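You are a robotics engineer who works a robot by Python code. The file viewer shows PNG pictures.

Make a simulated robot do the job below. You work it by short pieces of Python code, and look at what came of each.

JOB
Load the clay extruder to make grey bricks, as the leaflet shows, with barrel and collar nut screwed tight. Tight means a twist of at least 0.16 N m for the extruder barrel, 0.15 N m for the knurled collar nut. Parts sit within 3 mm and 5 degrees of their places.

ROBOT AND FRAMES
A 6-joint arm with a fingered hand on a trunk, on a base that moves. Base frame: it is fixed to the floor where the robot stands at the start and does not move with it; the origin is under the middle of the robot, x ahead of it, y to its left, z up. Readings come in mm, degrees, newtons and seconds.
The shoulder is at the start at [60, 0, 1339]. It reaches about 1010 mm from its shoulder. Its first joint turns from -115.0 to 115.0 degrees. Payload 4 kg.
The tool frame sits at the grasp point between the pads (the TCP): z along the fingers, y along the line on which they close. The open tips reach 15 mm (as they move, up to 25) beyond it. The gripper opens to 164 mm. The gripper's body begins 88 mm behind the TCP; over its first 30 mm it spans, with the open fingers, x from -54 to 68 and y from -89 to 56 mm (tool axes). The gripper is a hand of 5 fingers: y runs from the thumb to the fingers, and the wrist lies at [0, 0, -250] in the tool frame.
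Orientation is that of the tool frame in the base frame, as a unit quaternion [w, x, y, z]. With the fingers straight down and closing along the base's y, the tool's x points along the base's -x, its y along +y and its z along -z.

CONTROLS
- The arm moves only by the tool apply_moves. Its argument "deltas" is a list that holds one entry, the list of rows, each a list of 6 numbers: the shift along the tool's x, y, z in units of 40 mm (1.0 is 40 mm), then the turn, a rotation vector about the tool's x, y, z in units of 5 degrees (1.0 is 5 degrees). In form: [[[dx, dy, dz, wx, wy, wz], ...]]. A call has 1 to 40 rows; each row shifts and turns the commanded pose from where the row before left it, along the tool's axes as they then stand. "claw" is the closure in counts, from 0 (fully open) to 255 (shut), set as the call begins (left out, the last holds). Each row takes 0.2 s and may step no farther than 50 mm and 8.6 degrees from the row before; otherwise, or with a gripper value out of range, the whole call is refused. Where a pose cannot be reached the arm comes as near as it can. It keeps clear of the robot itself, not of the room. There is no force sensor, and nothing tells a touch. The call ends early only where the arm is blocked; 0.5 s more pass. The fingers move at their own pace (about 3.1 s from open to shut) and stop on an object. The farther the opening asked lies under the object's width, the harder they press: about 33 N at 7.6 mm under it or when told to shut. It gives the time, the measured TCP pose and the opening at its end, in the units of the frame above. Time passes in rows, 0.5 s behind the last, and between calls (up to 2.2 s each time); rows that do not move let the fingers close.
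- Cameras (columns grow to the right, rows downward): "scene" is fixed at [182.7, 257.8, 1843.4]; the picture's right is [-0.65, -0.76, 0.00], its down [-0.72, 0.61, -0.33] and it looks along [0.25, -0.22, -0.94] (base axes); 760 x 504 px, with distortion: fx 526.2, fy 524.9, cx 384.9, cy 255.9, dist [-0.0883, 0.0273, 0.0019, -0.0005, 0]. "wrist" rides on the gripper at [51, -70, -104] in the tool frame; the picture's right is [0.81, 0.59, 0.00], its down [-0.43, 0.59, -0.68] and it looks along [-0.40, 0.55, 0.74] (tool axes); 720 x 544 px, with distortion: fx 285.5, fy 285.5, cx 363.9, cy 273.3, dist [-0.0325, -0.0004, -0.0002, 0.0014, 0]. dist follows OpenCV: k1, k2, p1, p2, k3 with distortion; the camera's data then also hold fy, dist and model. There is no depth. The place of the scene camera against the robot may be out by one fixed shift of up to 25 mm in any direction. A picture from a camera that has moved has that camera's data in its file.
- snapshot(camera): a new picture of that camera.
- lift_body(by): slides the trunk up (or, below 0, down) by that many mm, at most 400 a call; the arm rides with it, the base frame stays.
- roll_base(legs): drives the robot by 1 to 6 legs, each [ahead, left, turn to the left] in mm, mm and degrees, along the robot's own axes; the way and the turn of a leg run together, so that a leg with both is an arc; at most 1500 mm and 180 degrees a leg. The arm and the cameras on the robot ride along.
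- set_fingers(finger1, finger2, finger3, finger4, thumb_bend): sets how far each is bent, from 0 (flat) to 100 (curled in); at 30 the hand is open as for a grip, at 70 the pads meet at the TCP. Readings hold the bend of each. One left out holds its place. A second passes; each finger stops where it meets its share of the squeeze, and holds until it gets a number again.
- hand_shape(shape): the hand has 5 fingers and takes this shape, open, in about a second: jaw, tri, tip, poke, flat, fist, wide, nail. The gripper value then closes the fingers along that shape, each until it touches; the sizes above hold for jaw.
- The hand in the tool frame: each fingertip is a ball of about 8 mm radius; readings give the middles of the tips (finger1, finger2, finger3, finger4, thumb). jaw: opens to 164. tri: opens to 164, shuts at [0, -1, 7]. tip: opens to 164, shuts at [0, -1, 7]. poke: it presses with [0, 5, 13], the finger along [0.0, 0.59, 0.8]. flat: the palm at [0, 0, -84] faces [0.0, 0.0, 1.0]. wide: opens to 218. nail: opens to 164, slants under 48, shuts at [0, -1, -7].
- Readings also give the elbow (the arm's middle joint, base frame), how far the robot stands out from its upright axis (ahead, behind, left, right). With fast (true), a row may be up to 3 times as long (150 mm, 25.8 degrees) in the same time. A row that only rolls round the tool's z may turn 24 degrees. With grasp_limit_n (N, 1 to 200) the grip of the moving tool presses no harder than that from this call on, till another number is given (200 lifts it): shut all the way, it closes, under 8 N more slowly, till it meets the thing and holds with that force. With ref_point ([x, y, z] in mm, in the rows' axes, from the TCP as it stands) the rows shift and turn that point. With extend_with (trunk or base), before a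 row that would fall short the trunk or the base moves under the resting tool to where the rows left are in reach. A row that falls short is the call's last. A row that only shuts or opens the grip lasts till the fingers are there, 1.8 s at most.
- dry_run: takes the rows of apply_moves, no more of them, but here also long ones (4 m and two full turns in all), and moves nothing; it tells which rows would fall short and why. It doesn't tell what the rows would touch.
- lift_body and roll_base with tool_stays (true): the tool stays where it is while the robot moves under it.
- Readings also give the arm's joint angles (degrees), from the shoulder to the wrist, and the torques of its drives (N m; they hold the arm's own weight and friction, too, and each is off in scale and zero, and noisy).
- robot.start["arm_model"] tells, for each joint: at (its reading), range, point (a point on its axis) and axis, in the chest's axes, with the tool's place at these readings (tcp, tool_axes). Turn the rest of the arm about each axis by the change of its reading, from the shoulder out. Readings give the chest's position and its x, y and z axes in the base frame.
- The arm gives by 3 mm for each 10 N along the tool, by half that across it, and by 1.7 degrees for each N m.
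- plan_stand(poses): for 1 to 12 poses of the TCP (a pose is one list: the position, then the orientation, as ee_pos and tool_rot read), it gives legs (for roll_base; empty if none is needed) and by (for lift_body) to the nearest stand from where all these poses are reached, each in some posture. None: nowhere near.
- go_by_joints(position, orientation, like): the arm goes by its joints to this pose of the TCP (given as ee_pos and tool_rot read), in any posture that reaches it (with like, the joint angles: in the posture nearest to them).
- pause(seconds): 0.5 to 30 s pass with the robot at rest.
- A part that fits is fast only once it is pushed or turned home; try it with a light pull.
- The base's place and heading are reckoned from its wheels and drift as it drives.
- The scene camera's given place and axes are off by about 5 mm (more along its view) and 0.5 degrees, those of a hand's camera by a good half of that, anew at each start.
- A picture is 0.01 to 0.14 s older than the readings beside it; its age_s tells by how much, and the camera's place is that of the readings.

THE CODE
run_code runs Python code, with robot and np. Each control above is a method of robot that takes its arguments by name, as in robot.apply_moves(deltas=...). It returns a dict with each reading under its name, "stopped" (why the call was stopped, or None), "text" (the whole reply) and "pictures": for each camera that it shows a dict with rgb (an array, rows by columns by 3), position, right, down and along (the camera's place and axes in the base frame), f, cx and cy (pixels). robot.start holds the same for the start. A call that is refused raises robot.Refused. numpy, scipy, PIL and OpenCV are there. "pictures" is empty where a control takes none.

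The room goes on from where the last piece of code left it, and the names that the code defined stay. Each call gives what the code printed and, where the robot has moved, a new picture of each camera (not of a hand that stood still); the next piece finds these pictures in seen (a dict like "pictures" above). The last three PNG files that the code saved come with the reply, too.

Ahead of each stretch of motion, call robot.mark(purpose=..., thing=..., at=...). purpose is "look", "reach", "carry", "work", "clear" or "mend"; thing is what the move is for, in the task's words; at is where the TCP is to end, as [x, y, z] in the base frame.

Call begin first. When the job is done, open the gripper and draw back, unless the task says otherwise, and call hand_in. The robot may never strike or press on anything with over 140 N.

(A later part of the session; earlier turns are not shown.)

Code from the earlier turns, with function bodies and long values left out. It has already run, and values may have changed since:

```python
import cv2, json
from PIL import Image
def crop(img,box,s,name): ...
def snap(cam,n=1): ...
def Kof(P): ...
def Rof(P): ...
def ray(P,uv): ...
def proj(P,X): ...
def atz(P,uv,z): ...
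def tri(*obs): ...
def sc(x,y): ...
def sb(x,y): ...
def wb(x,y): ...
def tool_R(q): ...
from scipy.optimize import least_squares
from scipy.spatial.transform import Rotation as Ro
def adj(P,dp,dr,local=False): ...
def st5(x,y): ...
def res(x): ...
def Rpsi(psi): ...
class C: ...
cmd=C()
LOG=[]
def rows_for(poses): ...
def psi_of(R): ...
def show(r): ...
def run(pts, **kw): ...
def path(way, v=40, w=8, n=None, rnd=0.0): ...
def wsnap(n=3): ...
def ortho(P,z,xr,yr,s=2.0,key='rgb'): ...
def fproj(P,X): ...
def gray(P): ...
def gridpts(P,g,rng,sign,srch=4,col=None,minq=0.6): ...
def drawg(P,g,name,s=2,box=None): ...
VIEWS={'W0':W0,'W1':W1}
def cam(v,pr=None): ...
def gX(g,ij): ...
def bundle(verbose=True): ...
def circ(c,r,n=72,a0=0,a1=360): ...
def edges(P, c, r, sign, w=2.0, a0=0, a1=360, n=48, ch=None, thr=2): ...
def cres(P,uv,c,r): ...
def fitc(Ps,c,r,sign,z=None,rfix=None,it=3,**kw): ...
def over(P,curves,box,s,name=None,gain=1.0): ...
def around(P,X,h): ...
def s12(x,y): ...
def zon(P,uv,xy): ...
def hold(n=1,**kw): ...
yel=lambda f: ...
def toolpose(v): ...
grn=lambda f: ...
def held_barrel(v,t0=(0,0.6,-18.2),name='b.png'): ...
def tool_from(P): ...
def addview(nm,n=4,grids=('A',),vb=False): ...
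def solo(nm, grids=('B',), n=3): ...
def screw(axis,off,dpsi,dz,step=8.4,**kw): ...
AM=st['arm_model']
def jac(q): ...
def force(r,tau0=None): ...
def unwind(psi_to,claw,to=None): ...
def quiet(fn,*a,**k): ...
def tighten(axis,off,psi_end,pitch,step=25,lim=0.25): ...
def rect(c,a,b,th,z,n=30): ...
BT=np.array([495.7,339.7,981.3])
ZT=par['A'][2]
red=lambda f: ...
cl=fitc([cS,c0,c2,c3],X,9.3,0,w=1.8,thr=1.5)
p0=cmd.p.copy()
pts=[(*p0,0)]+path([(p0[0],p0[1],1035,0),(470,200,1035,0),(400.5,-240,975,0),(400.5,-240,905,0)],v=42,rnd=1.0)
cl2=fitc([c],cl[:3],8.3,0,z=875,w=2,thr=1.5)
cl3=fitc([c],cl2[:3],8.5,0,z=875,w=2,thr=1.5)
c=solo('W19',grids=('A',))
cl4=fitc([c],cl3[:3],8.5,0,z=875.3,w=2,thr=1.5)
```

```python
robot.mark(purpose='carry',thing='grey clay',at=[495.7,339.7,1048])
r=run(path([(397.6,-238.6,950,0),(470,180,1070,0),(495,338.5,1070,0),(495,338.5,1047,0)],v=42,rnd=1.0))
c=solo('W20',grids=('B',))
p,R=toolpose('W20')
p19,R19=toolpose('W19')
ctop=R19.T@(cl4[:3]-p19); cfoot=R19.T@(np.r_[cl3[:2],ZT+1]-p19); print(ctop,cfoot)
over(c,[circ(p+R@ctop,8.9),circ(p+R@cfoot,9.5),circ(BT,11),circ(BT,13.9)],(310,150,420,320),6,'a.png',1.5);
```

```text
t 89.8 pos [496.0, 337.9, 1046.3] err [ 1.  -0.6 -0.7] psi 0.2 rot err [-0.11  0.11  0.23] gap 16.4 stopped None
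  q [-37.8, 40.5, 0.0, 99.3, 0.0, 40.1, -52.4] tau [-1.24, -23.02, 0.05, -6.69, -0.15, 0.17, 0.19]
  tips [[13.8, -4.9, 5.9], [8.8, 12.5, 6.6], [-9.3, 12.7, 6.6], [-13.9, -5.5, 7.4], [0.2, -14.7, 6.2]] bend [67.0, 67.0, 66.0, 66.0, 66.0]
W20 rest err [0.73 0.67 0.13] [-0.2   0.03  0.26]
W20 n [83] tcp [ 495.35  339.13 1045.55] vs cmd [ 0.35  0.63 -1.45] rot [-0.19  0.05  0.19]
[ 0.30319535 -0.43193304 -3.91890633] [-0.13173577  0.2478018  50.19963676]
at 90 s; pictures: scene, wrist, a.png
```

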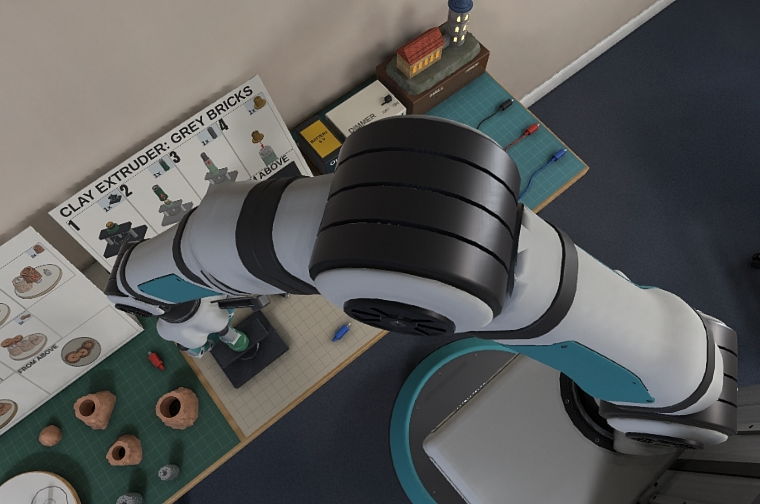

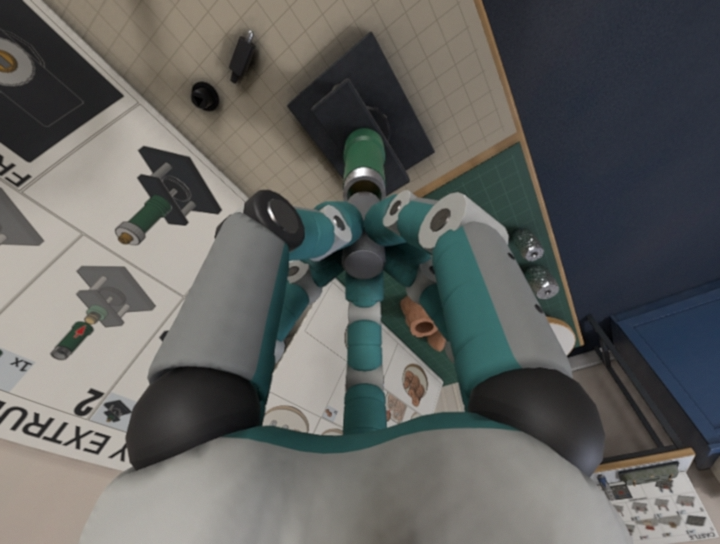

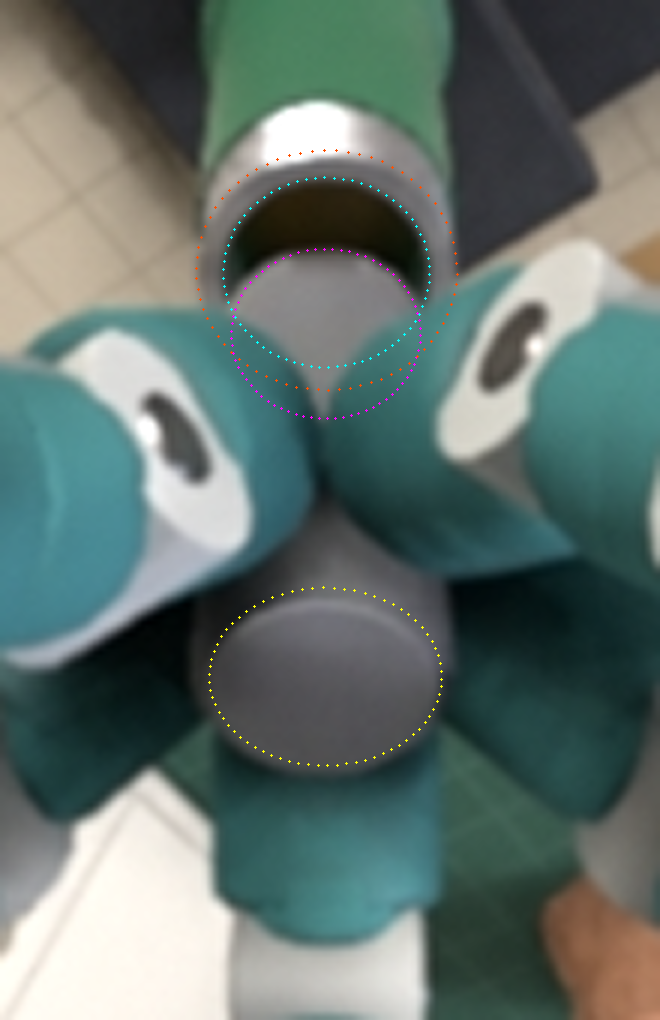

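```python
robot.mark(purpose='carry',thing='grey clay',at=[495.7,339.7,999])
r=run(path([(495.3,338.8,1040,0),(495.3,338.8,1026,0)],v=6))
force(r)
c=solo('W21',grids=('B',)); p,R=toolpose('W21')
over(c,[circ(p+R@ctop,8.9),circ(p+R@cfoot,9.5),circ(BT,11),circ(BT,13.9)],(310,150,420,320),6,'a.png',1.5);
```

```text
t 91.3 pos [496.5, 338.4, 1026.0] err [ 1.2 -0.4  0. ] psi 0.3 rot err [-0.11  0.11  0.34] gap 16.5 stopped None
  q [-37.8, 42.8, 0.0, 99.0, 0.0, 38.2, -52.4] tau [0.43, -23.23, 0.2, -5.85, -0.23, 0.22, 0.11]
  tips [[13.8, -4.9, 5.9], [8.8, 12.5, 6.6], [-9.3, 12.7, 6.6], [-15.1, -5.3, 7.3], [0.2, -14.7, 6.2]] bend [67.0, 67.0, 66.0, 66.0, 66.0]
  hand pushes with [-0.1 -0.8 -0.6] N; tau7 0.11
W21 rest err [-0.5  -0.52  0.45] [-0.23 -0.04  0.23]
W21 n [80] tcp [ 495.14  338.69 1026.23] vs cmd [-0.16 -0.11  0.23] rot [-0.19  0.03  0.19]
at 91 s; pictures: scene, wrist, a.png
```

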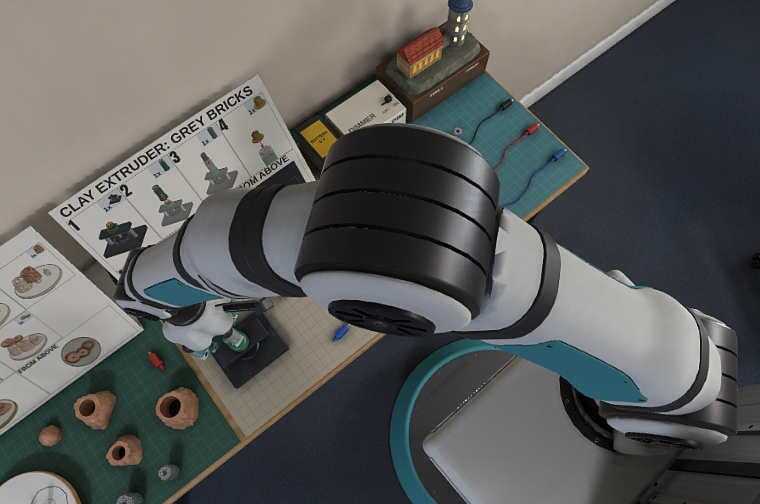

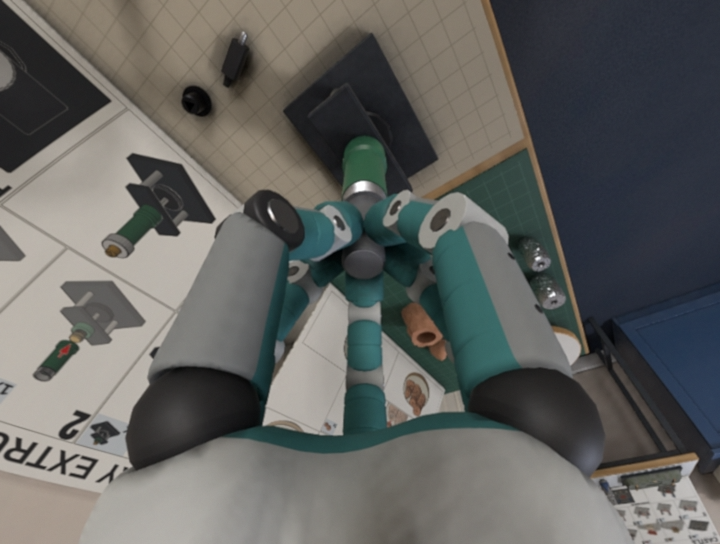

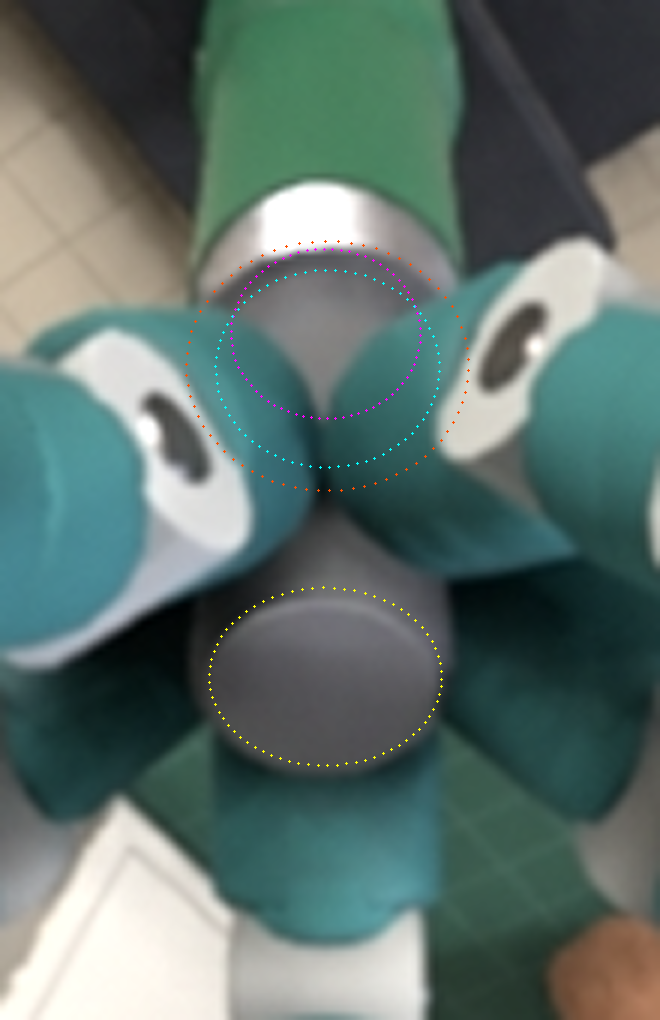

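```python
r=run(path([(495.7,339.3,1018,0),(495.7,339.3,998,0)],v=7)); force(r)
c=solo('W22',grids=('B',)); p,R=toolpose('W22')
a=over(c,[circ(p+R@ctop,8.9),circ(BT,11),circ(BT,13.9)],(310,150,420,320),6,None,1.5)
robot.mark(purpose='clear',thing='grey clay',at=[495.7,339.7,999])
r=hold(1,claw=200)
c=solo('W23',grids=('B',))
b=over(c,[circ(BT,11),circ(BT,13.9)],(310,150,420,320),6,None,1.5)
Image.fromarray(np.hstack([a,b])).save('a.png')
```

```text
t 92.9 pos [495.4, 340.3, 999.3] err [-0.3  1.   1.3] psi 0.3 rot err [-0.11  0.11  0.34] gap 16.4 stopped None
  q [-37.9, 46.1, 0.0, 98.2, -0.1, 35.6, -52.3] tau [-1.02, -22.7, -0.06, -6.45, -0.07, 0.12, 0.18]
  tips [[13.8, -4.9, 5.9], [8.8, 12.5, 6.6], [-9.3, 12.7, 6.6], [-15.1, -5.3, 7.3], [0.2, -14.7, 6.2]] bend [67.0, 67.0, 66.0, 66.0, 66.0]
  hand pushes with [-0.8  1.1 -1.3] N; tau7 0.18
W22 rest err [-0.19 -0.55  1.07] [-0.13 -0.03  0.2 ]
W22 n [76] tcp [494.67 339.11 998.48] vs cmd [-1.03 -0.19  0.48] rot [-0.19  0.01  0.19]
t 94.3 pos [495.0, 340.3, 999.2] err [-0.7  1.   1.2] psi 0.3 rot err [-0.11  0.11  0.34] gap 36.2 stopped None
  q [-37.9, 46.1, 0.0, 98.2, -0.1, 35.7, -52.3] tau [-0.42, -23.51, 0.15, -5.96, -0.12, 0.09, 0.12]
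  tips [[24.4, -7.7, 6.6], [15.0, 19.6, 6.0], [-16.3, 20.8, 6.9], [-25.6, -7.9, 7.6], [0.0, -24.6, 5.5]] bend [61.0, 62.0, 61.0, 61.0, 61.0]
W23 rest err [-0.45 -0.5   1.01] [-0.15 -0.    0.2 ]
W23 n [66] tcp [494.35 339.19 998.39] vs cmd [-1.35 -0.11  0.39] rot [-0.21  0.05  0.19]
at 94 s; pictures: scene, wrist, a.png
```

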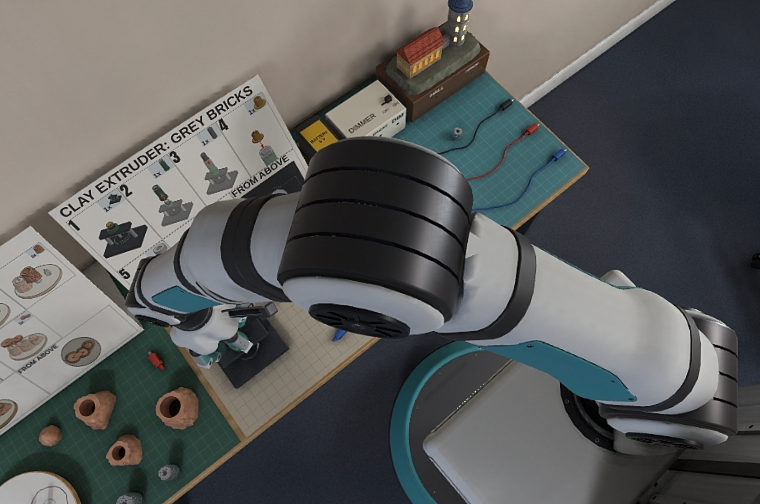

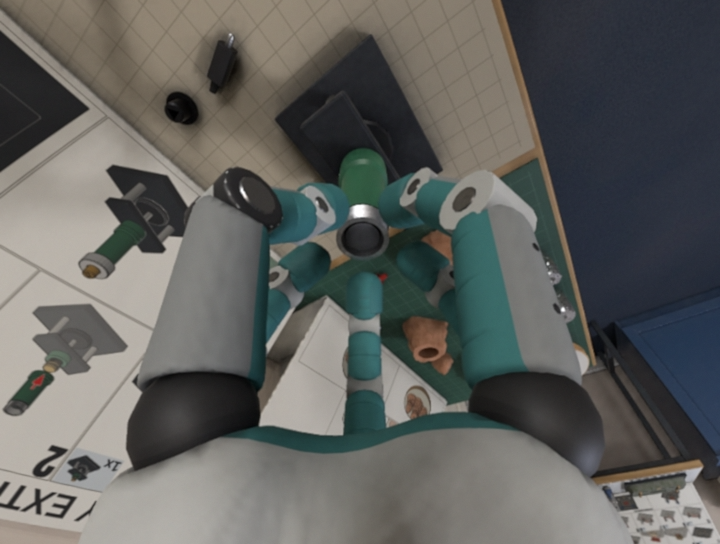

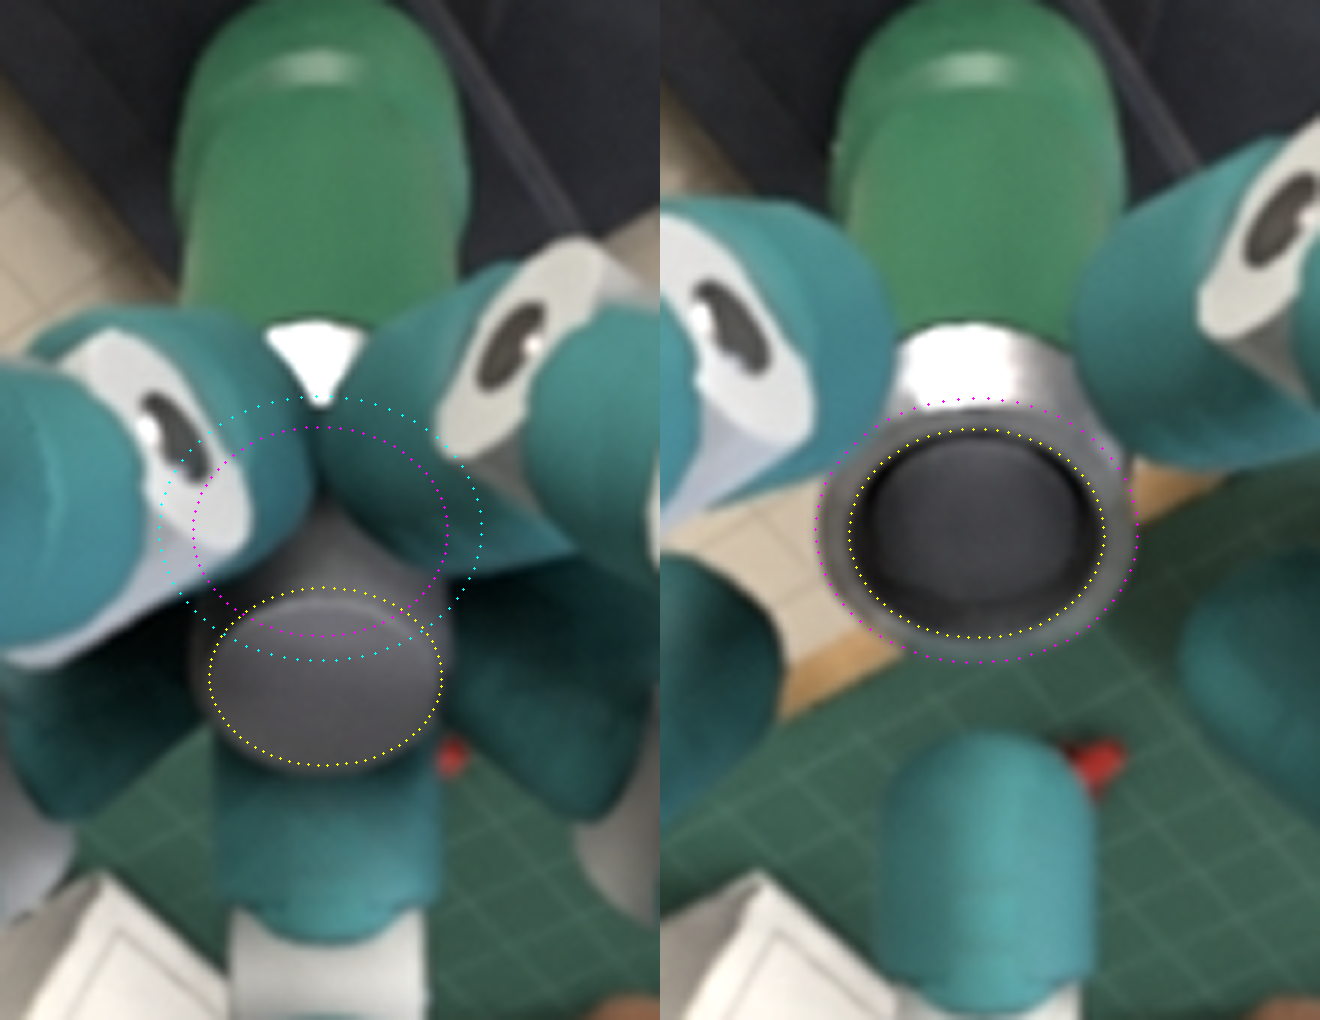

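```python
vs=['S','W4','W5','W8','W12']; Cs=[cam(v) for v in vs]
def cen_dark(P,X,h=2.5):
    u=fproj(P,X)[0]
    for i in range(5):
        yy,xx=np.mgrid[int(u[1])-7:int(u[1])+9,int(u[0])-7:int(u[0])+9]; g=gray(P)[yy,xx]
        w=np.clip(140-g,0,None)*(((xx-u[0])/6)**2+((yy-u[1])/3.5)**2<1); u=np.array([(w*xx).sum(),(w*yy).sum()])/w.sum()
    return u
X0=np.array([403.8,90.5,837.])
obs=[(c,cen_dark(c,X0)) for c in Cs[1:]]+[(Cs[0],sb(933,510))]
X,e=tri(*obs); print(X,e)
dt=fitc(Cs[1:],X,7.3,-1,z=X[2],w=1.5); 
ims=[over(c,[circ(dt,dt[3]),circ([*dt[:2],ZT+3],13.2),circ([*dt[:2],ZT+3],7.5),circ([*dt[:2],ZT],13.2)],around(c,[404,90.5,830],25 if i else 10),12 if i else 30,None,1.0)[:590,:590] for i,c in enumerate(Cs[:4])]
Image.fromarray(np.vstack([np.hstack(ims[:2]),np.hstack(ims[2:])])).save('a.png')
Image.fromarray(np.hstack([ortho(c,dt[2],(dt[0]-10,dt[0]+10),(dt[1]-10,dt[1]+10),20)[:400,:400] for c in Cs[1:4]])).save('b.png')
# leaflet, from above
Image.fromarray(cv2.resize(VIEWS['W20']['rgb'][0:170,0:130],None,fx=6,fy=6,interpolation=cv2.INTER_CUBIC)).save('c.png')
```

```text
[404.03377014  91.79302324 839.62101701] [array([0. , 0.1]), array([-0.2, -0. ]), array([-0., -0.]), array([-0.2,  0. ]), array([ 0. , -0.1])]
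circle [404.02  91.82 839.62   7.23] n [48, 48, 48, 48] med 0.25
at 94 s; pictures: a.png, b.png, c.png
```

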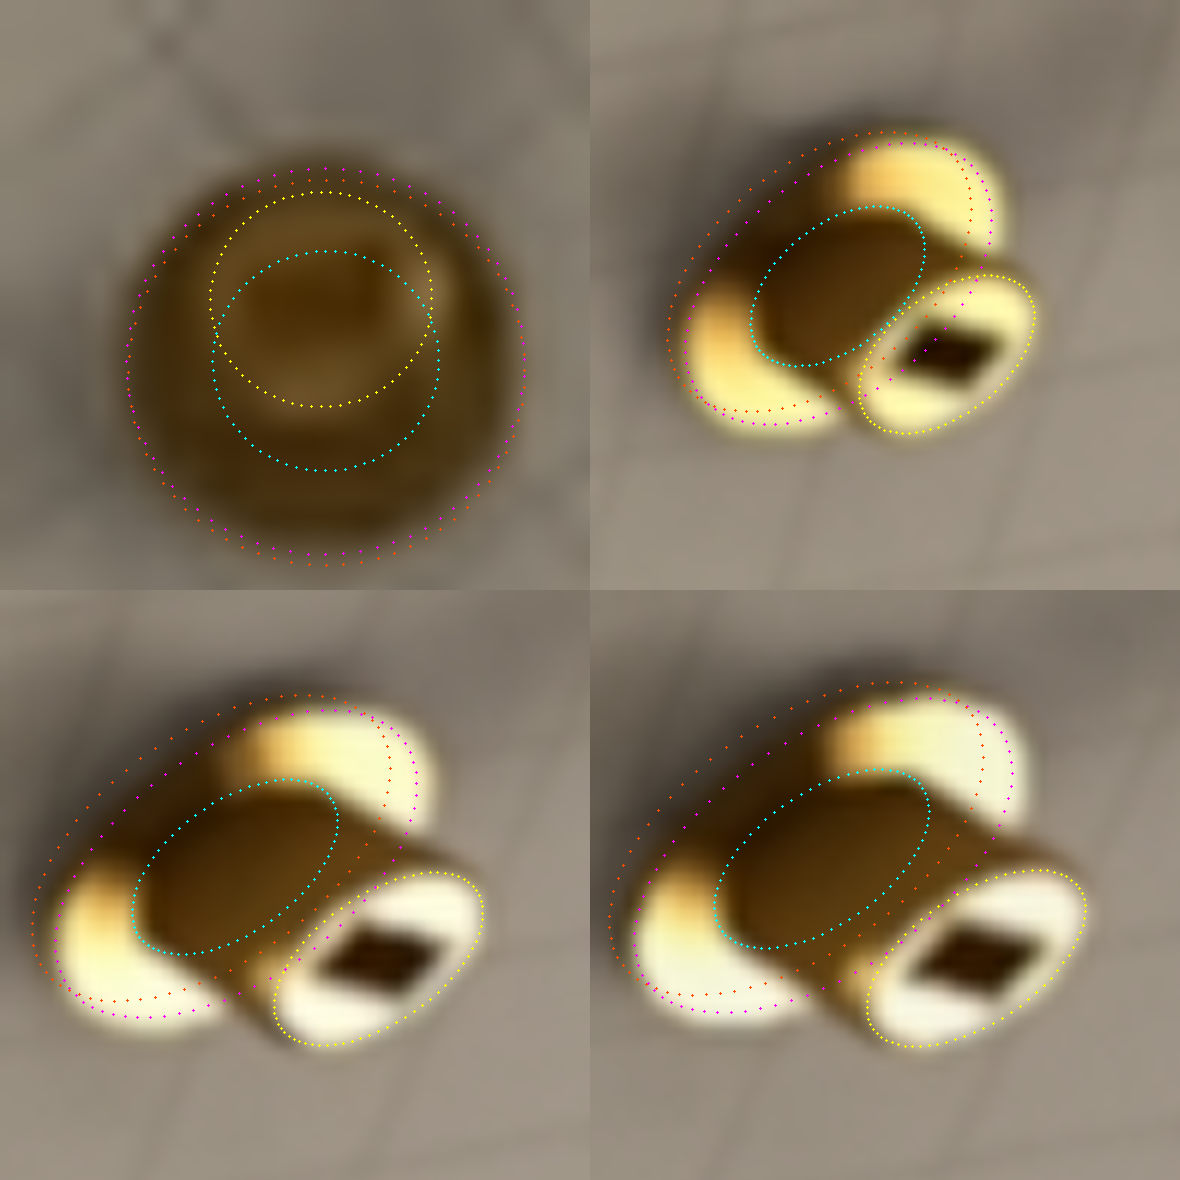

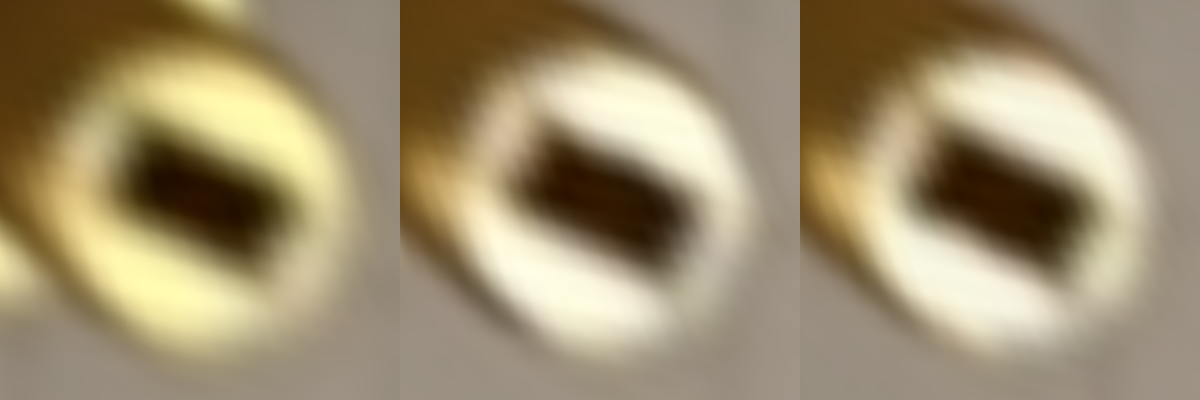

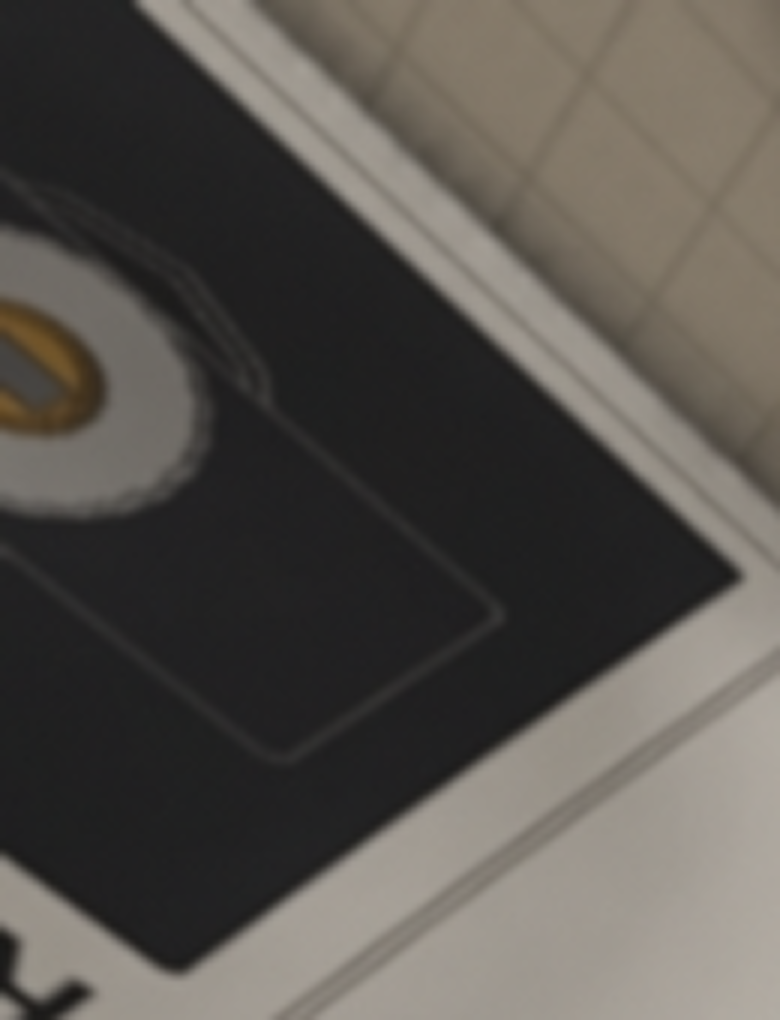

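```python
def fk(q):
    pts=[np.array(a,float) for a in AM['point']]; ax=[np.array(a,float) for a in AM['axis']]; tcp=np.array(AM['tcp'],float); Rt=np.array(AM['tool_axes']).T
    for i in range(7):
        if i==2: continue
        Rm=Ro.from_rotvec(ax[i]/np.linalg.norm(ax[i])*np.radians(q[i]-AM['at'][i])).as_matrix()
        for j in range(i+1,7): pts[j]=pts[i]+Rm@(pts[j]-pts[i]); ax[j]=Rm@ax[j]
        tcp=pts[i]+Rm@(tcp-pts[i]); Rt=Rm@Rt
    return tcp+[1.4,0,1338.9],Rt
def ikp(p,dz=0):
    def f(x):
        t,R=fk([x[0],x[1],0,x[2],0,180-x[1]-x[2],0]); return t+[0,0,dz]-p
    x=least_squares(f,[0,50,110]).x; return np.round([x[0],x[1],x[2],180-x[1]-x[2]],1)
for dz in (0,-100,-200):
    print(dz,[ikp(np.array(p,float),dz) for p in ([404,92,900],[404,92,870],[404,92,840],[613,-138,835],[495.7,339.7,1020])])
pts=path([(495.7,339.3,1025,0),(404,92,985,0),(404,92,840,0)],v=40,rnd=1.0)
d=robot.dry_run(deltas=[rows_for([(np.array(a[:3]),Rpsi(a[3])) for a in pts])]); print(d['text'])
print(LOG[-1]['chest position'],LOG[-1]['trunk travel left (down, up)'])
```

```text
0 [array([-15. ,  47.3, 128.4,   4.4]), array([-15. ,  52.6, 125.7,   1.8]), array([-15. ,  57.8, 122.6,  -0.4]), array([14.1, 70. , 81.9, 28. ]), array([-38. ,  44.1,  98.2,  37.8])]
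-100 [array([-15. ,  29.3, 134.7,  16. ]), array([-15. ,  34.7, 133.3,  12. ]), array([-15. ,  40.1, 131.4,   8.5]), array([14.1, 56.5, 90.4, 33.2]), array([-38. ,  33.3,  99. ,  47.8])]
-200 [array([-14.9,  12.2, 136.6,  31.1]), array([-14.9,  17.1, 136.6,  26.3]), array([-15. ,  22.2, 136.1,  21.7]), array([14.1, 44.4, 94.6, 41. ]), array([-38. ,  24.9,  95.7,  59.3])]
every row is in reach
fingertips at the last pose, as now bent (base frame): [[380.0, 84.0, 833.0], [390.0, 112.0, 834.0], [421.0, 113.0, 833.0], [430.0, 84.0, 833.0], [405.0, 67.0, 834.0]]
[2.5, 2.8, 1339.0] [-867.0, 123.0]
at 94 s; pictures: scene, wrist
```

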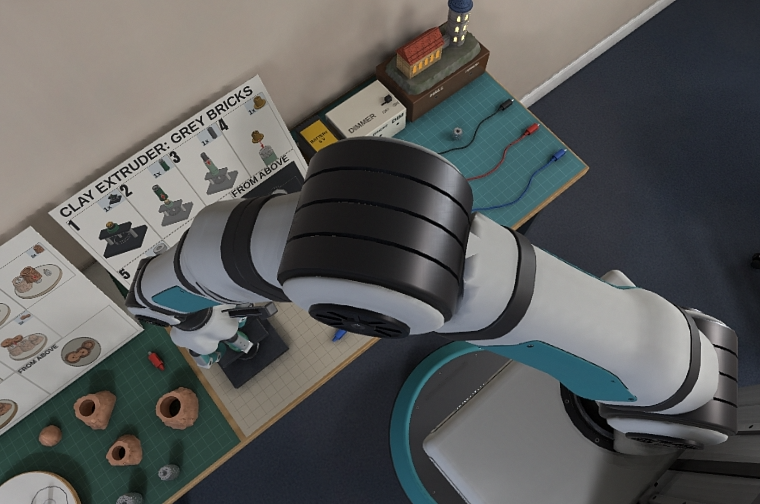

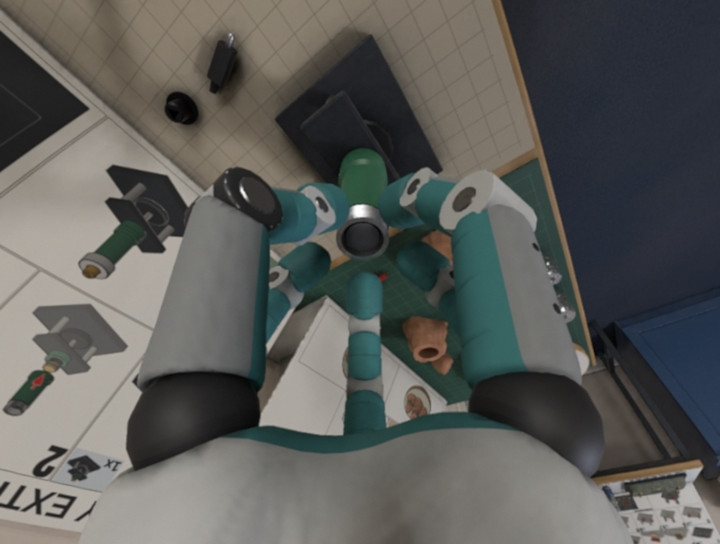

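```python
robot.mark(purpose='reach',thing='brass die',at=[404,92,875])
r=run(path([(495.7,339.3,1022,0),(440,200,1022,0),(404,92,1000,0)],v=40,rnd=0.5))
r=robot.lift_body(by=-125); cmd.p[2]-=125; LOG.append({k:v for k,v in r.items() if k!='pictures'}); show(r)
c=solo('W24',grids=('B',))
over(c,[circ(dt,dt[3]),circ([*dt[:2],ZT+4.5],13.3),circ([*dt[:2],ZT],13.3)],(320,170,410,260),11,'a.png',1.3);
```

```text
t 96.7 pos [404.5, 92.0, 999.9] err [ 0.5  0.  -0.1] psi 0.3 rot err [0.   0.11 0.34] gap 36.2 stopped None
  q [-14.7, 29.0, 0.0, 134.7, 0.1, 16.2, -75.6] tau [-1.19, -16.45, 0.08, -4.05, -0.21, 0.14, 0.05]
  tips [[24.4, -7.7, 6.6], [15.0, 19.6, 6.0], [-16.3, 20.8, 6.9], [-25.6, -7.9, 7.6], [0.0, -26.8, 5.6]] bend [61.0, 62.0, 61.0, 61.0, 61.0]
t 98.8 pos [405.3, 90.1, 876.2] err [ 1.3 -1.9  1.2] psi 0.2 rot err [-0.11  0.11  0.23] gap 36.2 stopped None
  q [-14.7, 29.0, 0.0, 134.7, -0.2, 16.2, -75.4] tau [-0.79, -15.54, 0.22, -4.04, -0.21, -0.02, 0.19]
  tips [[24.4, -7.7, 6.6], [15.0, 19.6, 6.0], [-16.3, 20.8, 6.9], [-25.6, -7.9, 7.6], [0.0, -26.8, 5.6]] bend [61.0, 62.0, 61.0, 61.0, 61.0]
W24 rest err [ 0.42 -1.15  1.79] [-0.06 -0.08  0.18]
W24 n [43] tcp [405.    90.31 875.58] vs cmd [ 1.   -1.69  0.58] rot [-0.14  0.02  0.25]
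at 99 s; pictures: scene, wrist, a.png
```

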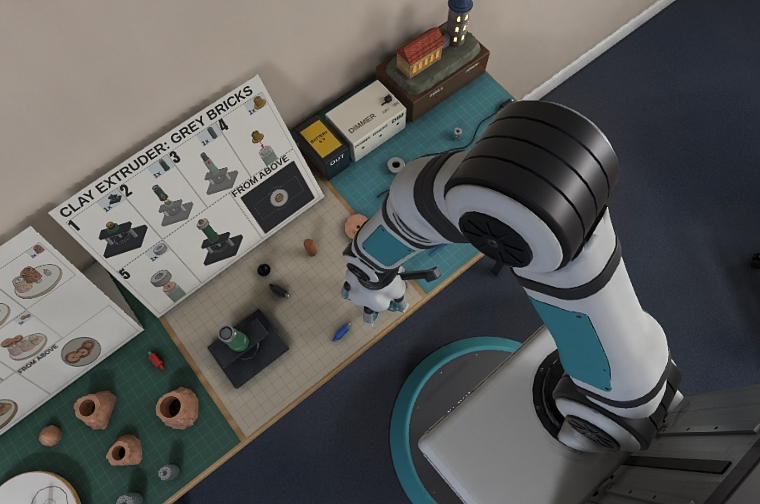

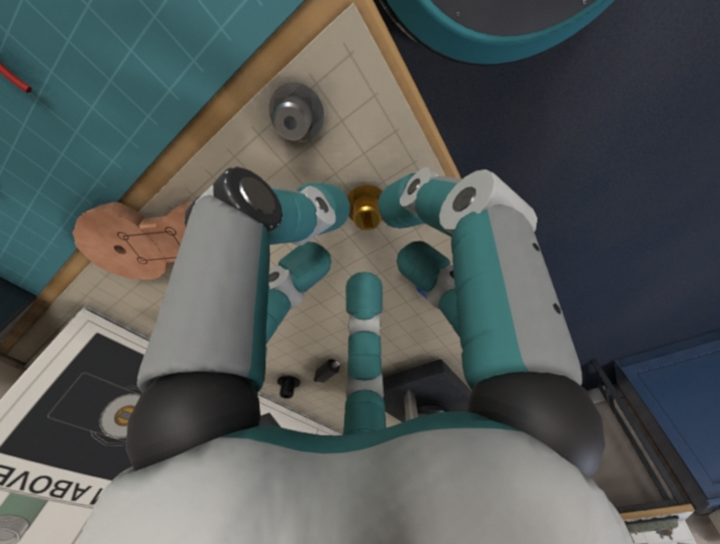

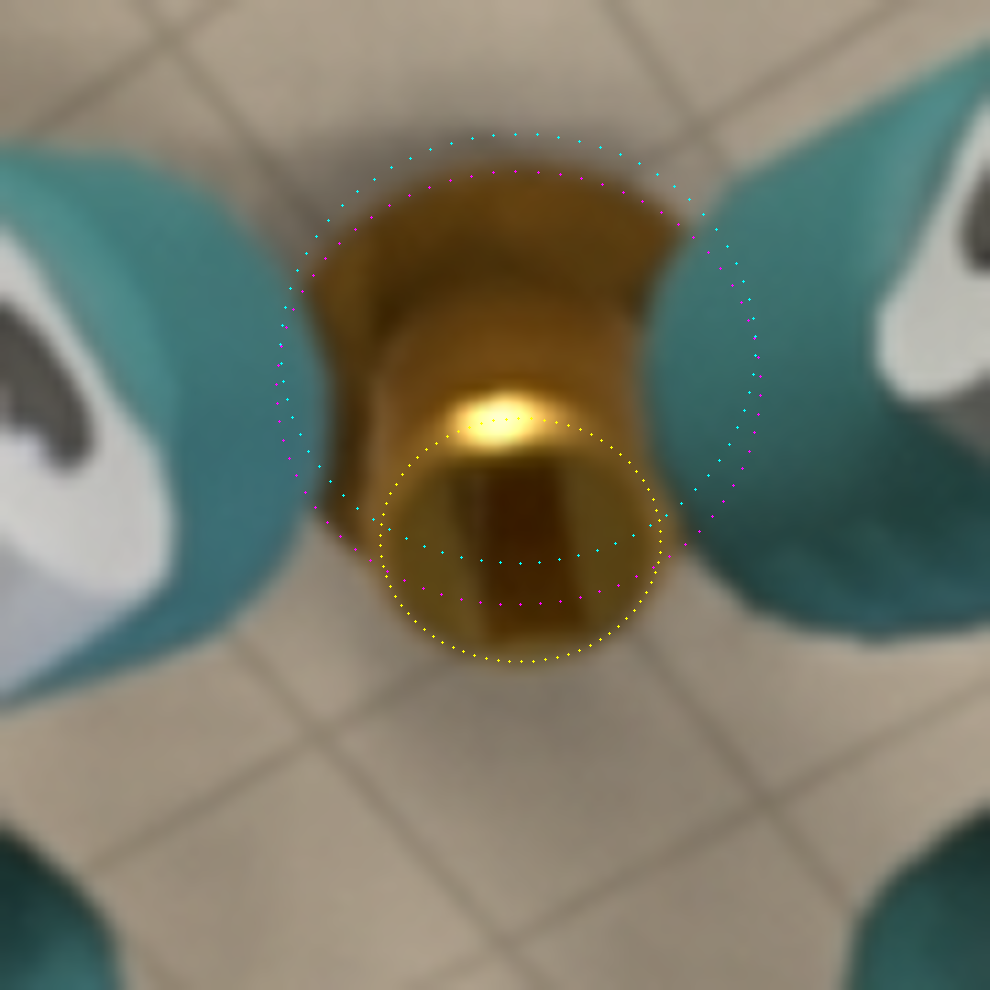

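```python
robot.mark(purpose='reach',thing='brass die',at=[404,91.8,840.5])
r=run(path([(403.2,93.1,860,0),(403.2,93.1,839.6,0)],v=12,rnd=.5),claw=208)
c=solo('W25',grids=('B','A'))
over(c,[circ(dt,dt[3]),circ([*dt[:2],ZT+3],13.3)],(320,200,410,290),11,'a.png',1.3);
```

```text
t 100.2 pos [404.9, 93.6, 840.5] err [1.7 0.5 0.9] psi 0.2 rot err [-0.11  0.23  0.23] gap 29.0 stopped None
  q [-15.1, 35.5, 0.0, 132.9, -0.3, 11.6, -74.9] tau [-0.99, -16.96, 0.08, -3.24, -0.21, 0.01, 0.2]
  tips [[22.2, -6.8, 5.3], [12.8, 19.5, 6.9], [-12.7, 17.6, 6.8], [-22.4, -7.4, 6.0], [0.1, -23.5, 7.4]] bend [63.0, 63.0, 63.0, 63.0, 63.0]
W25 rest err [ 1.79 -0.73 -0.46] [-0.22 -0.02  0.2 ]
W25 n [39, 8] tcp [404.08  92.51 839.36] vs cmd [ 0.88 -0.59 -0.24] rot [-0.19  0.09  0.24]
at 100 s; pictures: scene, wrist, a.png
```

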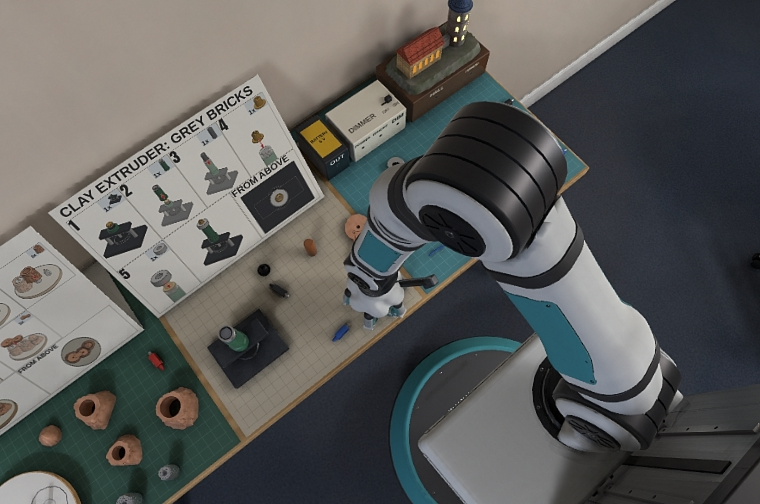

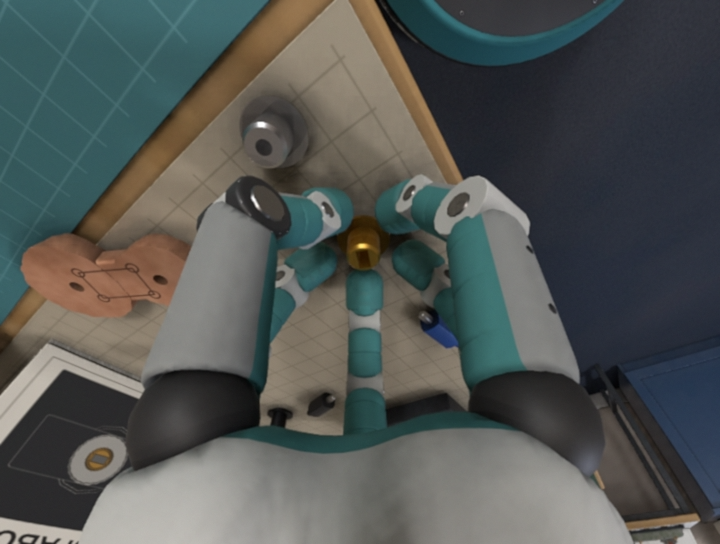

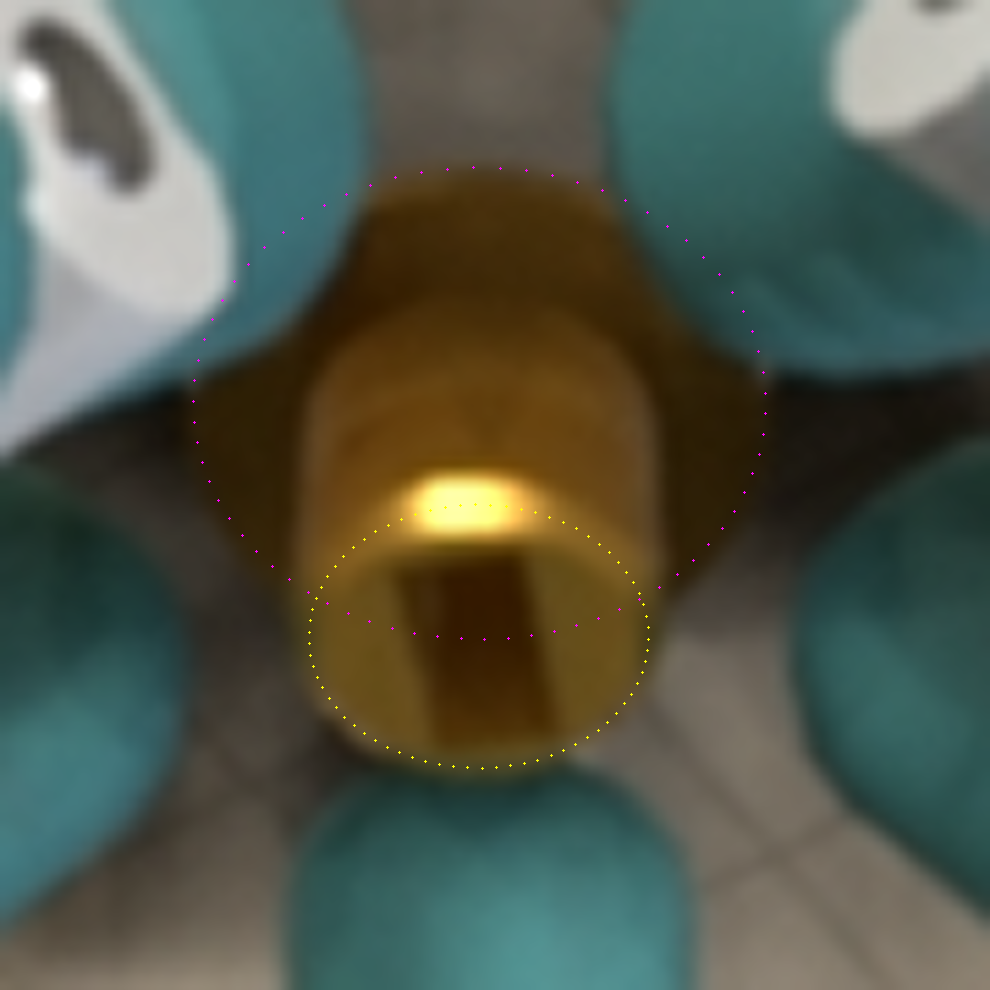

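```python
r=run([(403.2,92.7,840.5,0)]+[(403.2,92.7,840.5,0)],claw=255,grasp_limit_n=12)
c=solo('W26',grids=('B','A'),n=6)
over(c,[circ(dt,dt[3]),circ([*dt[:2],ZT+3],13.3)],(320,200,410,290),11,'a.png',1.6);
def top_ortho(v,X,h=10,s=25,gain=2.0):
    P=cam(v); P['t']=np.clip(P['f32']*gain,0,255).astype(np.uint8)
    im=ortho(P,X[2],(X[0]-h,X[0]+h),(X[1]-h,X[1]+h),s,'t')[:2*h*s,:2*h*s].copy()
    cv2.drawMarker(im,(h*s,h*s),(255,255,255),cv2.MARKER_CROSS,14,1); return im
Image.fromarray(np.hstack([top_ortho(v,dt) for v in ('W24','W25','W26')])).save('b.png')
```

```text
t 101.7 pos [404.5, 93.6, 843.2] err [1.3 0.9 2.7] psi 0.3 rot err [-0.11  0.11  0.34] gap 9.1 stopped None
  q [-15.0, 35.1, 0.0, 133.1, -0.2, 11.7, -75.1] tau [0.03, -16.73, 0.41, -2.4, -0.12, 0.13, 0.1]
  tips [[12.4, -3.6, 7.1], [8.5, 12.5, 7.7], [-9.0, 12.5, 7.6], [-14.0, -4.0, 6.6], [-0.1, -10.9, 7.0]] bend [67.0, 66.0, 66.0, 67.0, 68.0]
W26 rest err [ 0.48 -0.78  1.42] [-0.1  -0.05  0.34]
W26 n [37, 8] tcp [404.18  92.13 841.52] vs cmd [ 0.98 -0.57  1.02] rot [-0.15  0.04  0.25]
at 102 s; pictures: scene, wrist, a.png, b.png
```

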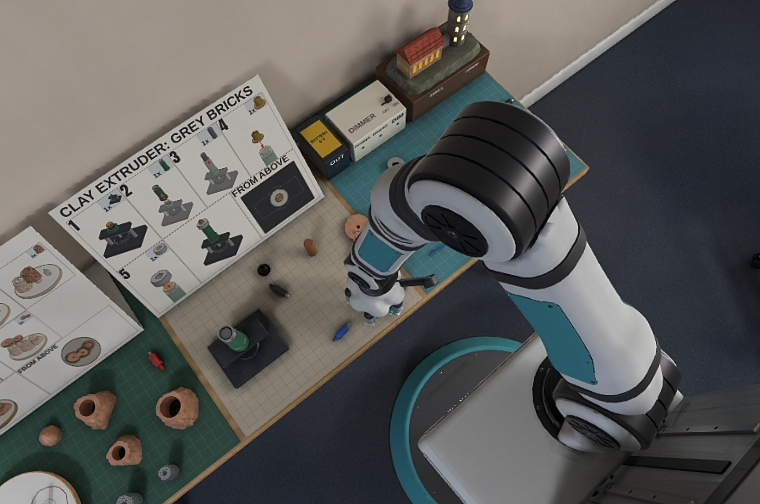

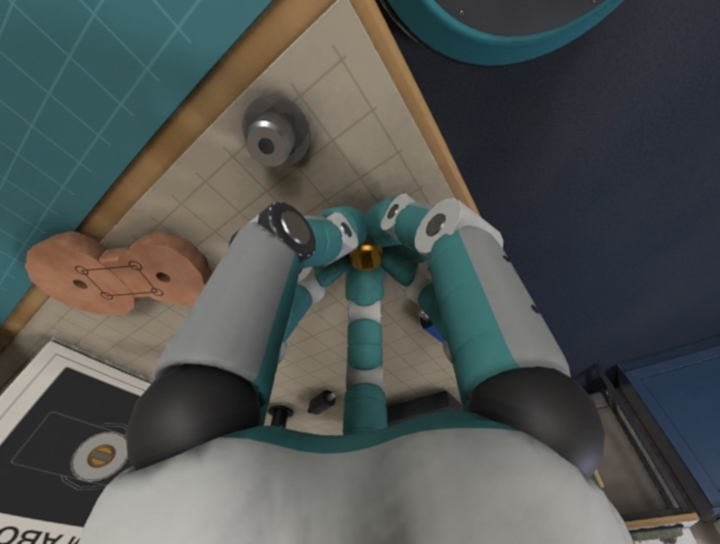

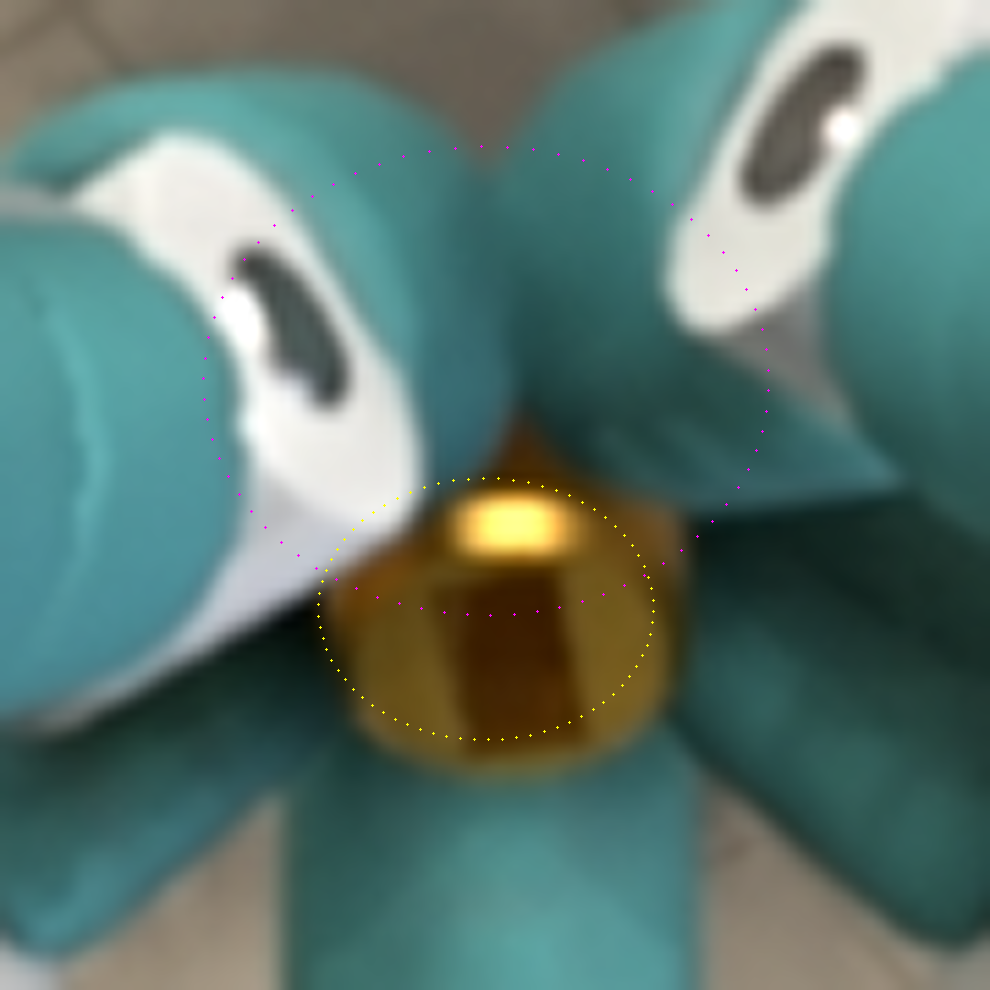

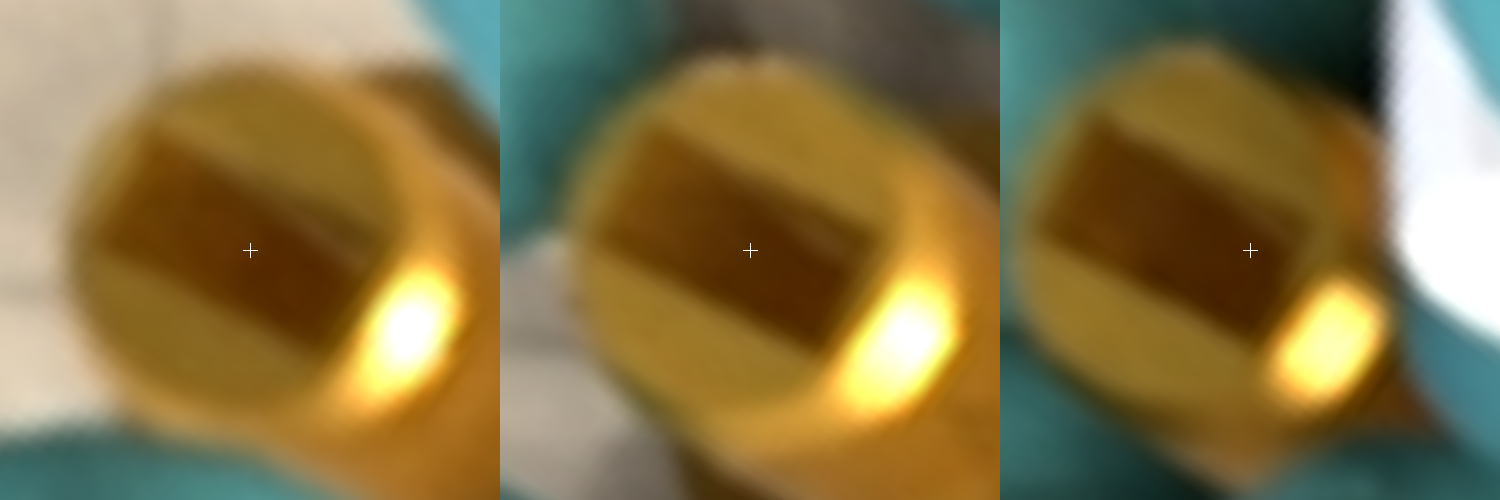

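```python
robot.mark(purpose='carry',thing='brass die',at=[496.2,337.5,1012])
r=run(path([(403.2,92.7,900,0),(465,255,1040,20),(496.2,337.5,1040,26.2),(496.2,337.5,1012,26.2)],v=38,rnd=1.0))
c=solo('W27',grids=('B',),n=6); p,R=toolpose('W27')
p26,R26=toolpose('W26')
dtool=np.array([-0.4,2.25,841.52-840.6])
over(c,[circ(p+R@dtool,7.3),circ(BT,13.7),circ(BT-[0,0,12],13.9)],(310,160,420,290),8,'a.png',1.4);
Image.fromarray(np.hstack([top_ortho('W26',p26+R26@dtool),top_ortho('W27',p+R@dtool)])).save('b.png')
print(p+R@dtool)
```

```text
t 104.8 pos [496.6, 338.5, 1010.4] err [ 0.4  1.  -1.6] psi 26.6 rot err [0.  0.  0.4] gap 9.0 stopped None
  q [-37.7, 31.5, 0.0, 99.0, -0.1, 49.5, -78.8] tau [0.01, -21.69, 0.23, -7.42, -0.09, 0.02, 0.08]
  tips [[12.4, -3.6, 7.1], [8.5, 12.5, 7.7], [-9.0, 12.5, 7.6], [-14.0, -4.0, 6.6], [-0.1, -10.9, 7.0]] bend [67.0, 66.0, 66.0, 67.0, 68.0]
W27 rest err [-0.3   0.34 -1.49] [-0.19 -0.02  0.31]
W27 n [68] tcp [ 496.03  337.71 1010.07] vs cmd [-0.17  0.21 -1.93] rot [-0.18 -0.03  0.29]
[ 495.38891712  339.89965417 1009.14423912]
at 105 s; pictures: scene, wrist, a.png, b.png
```

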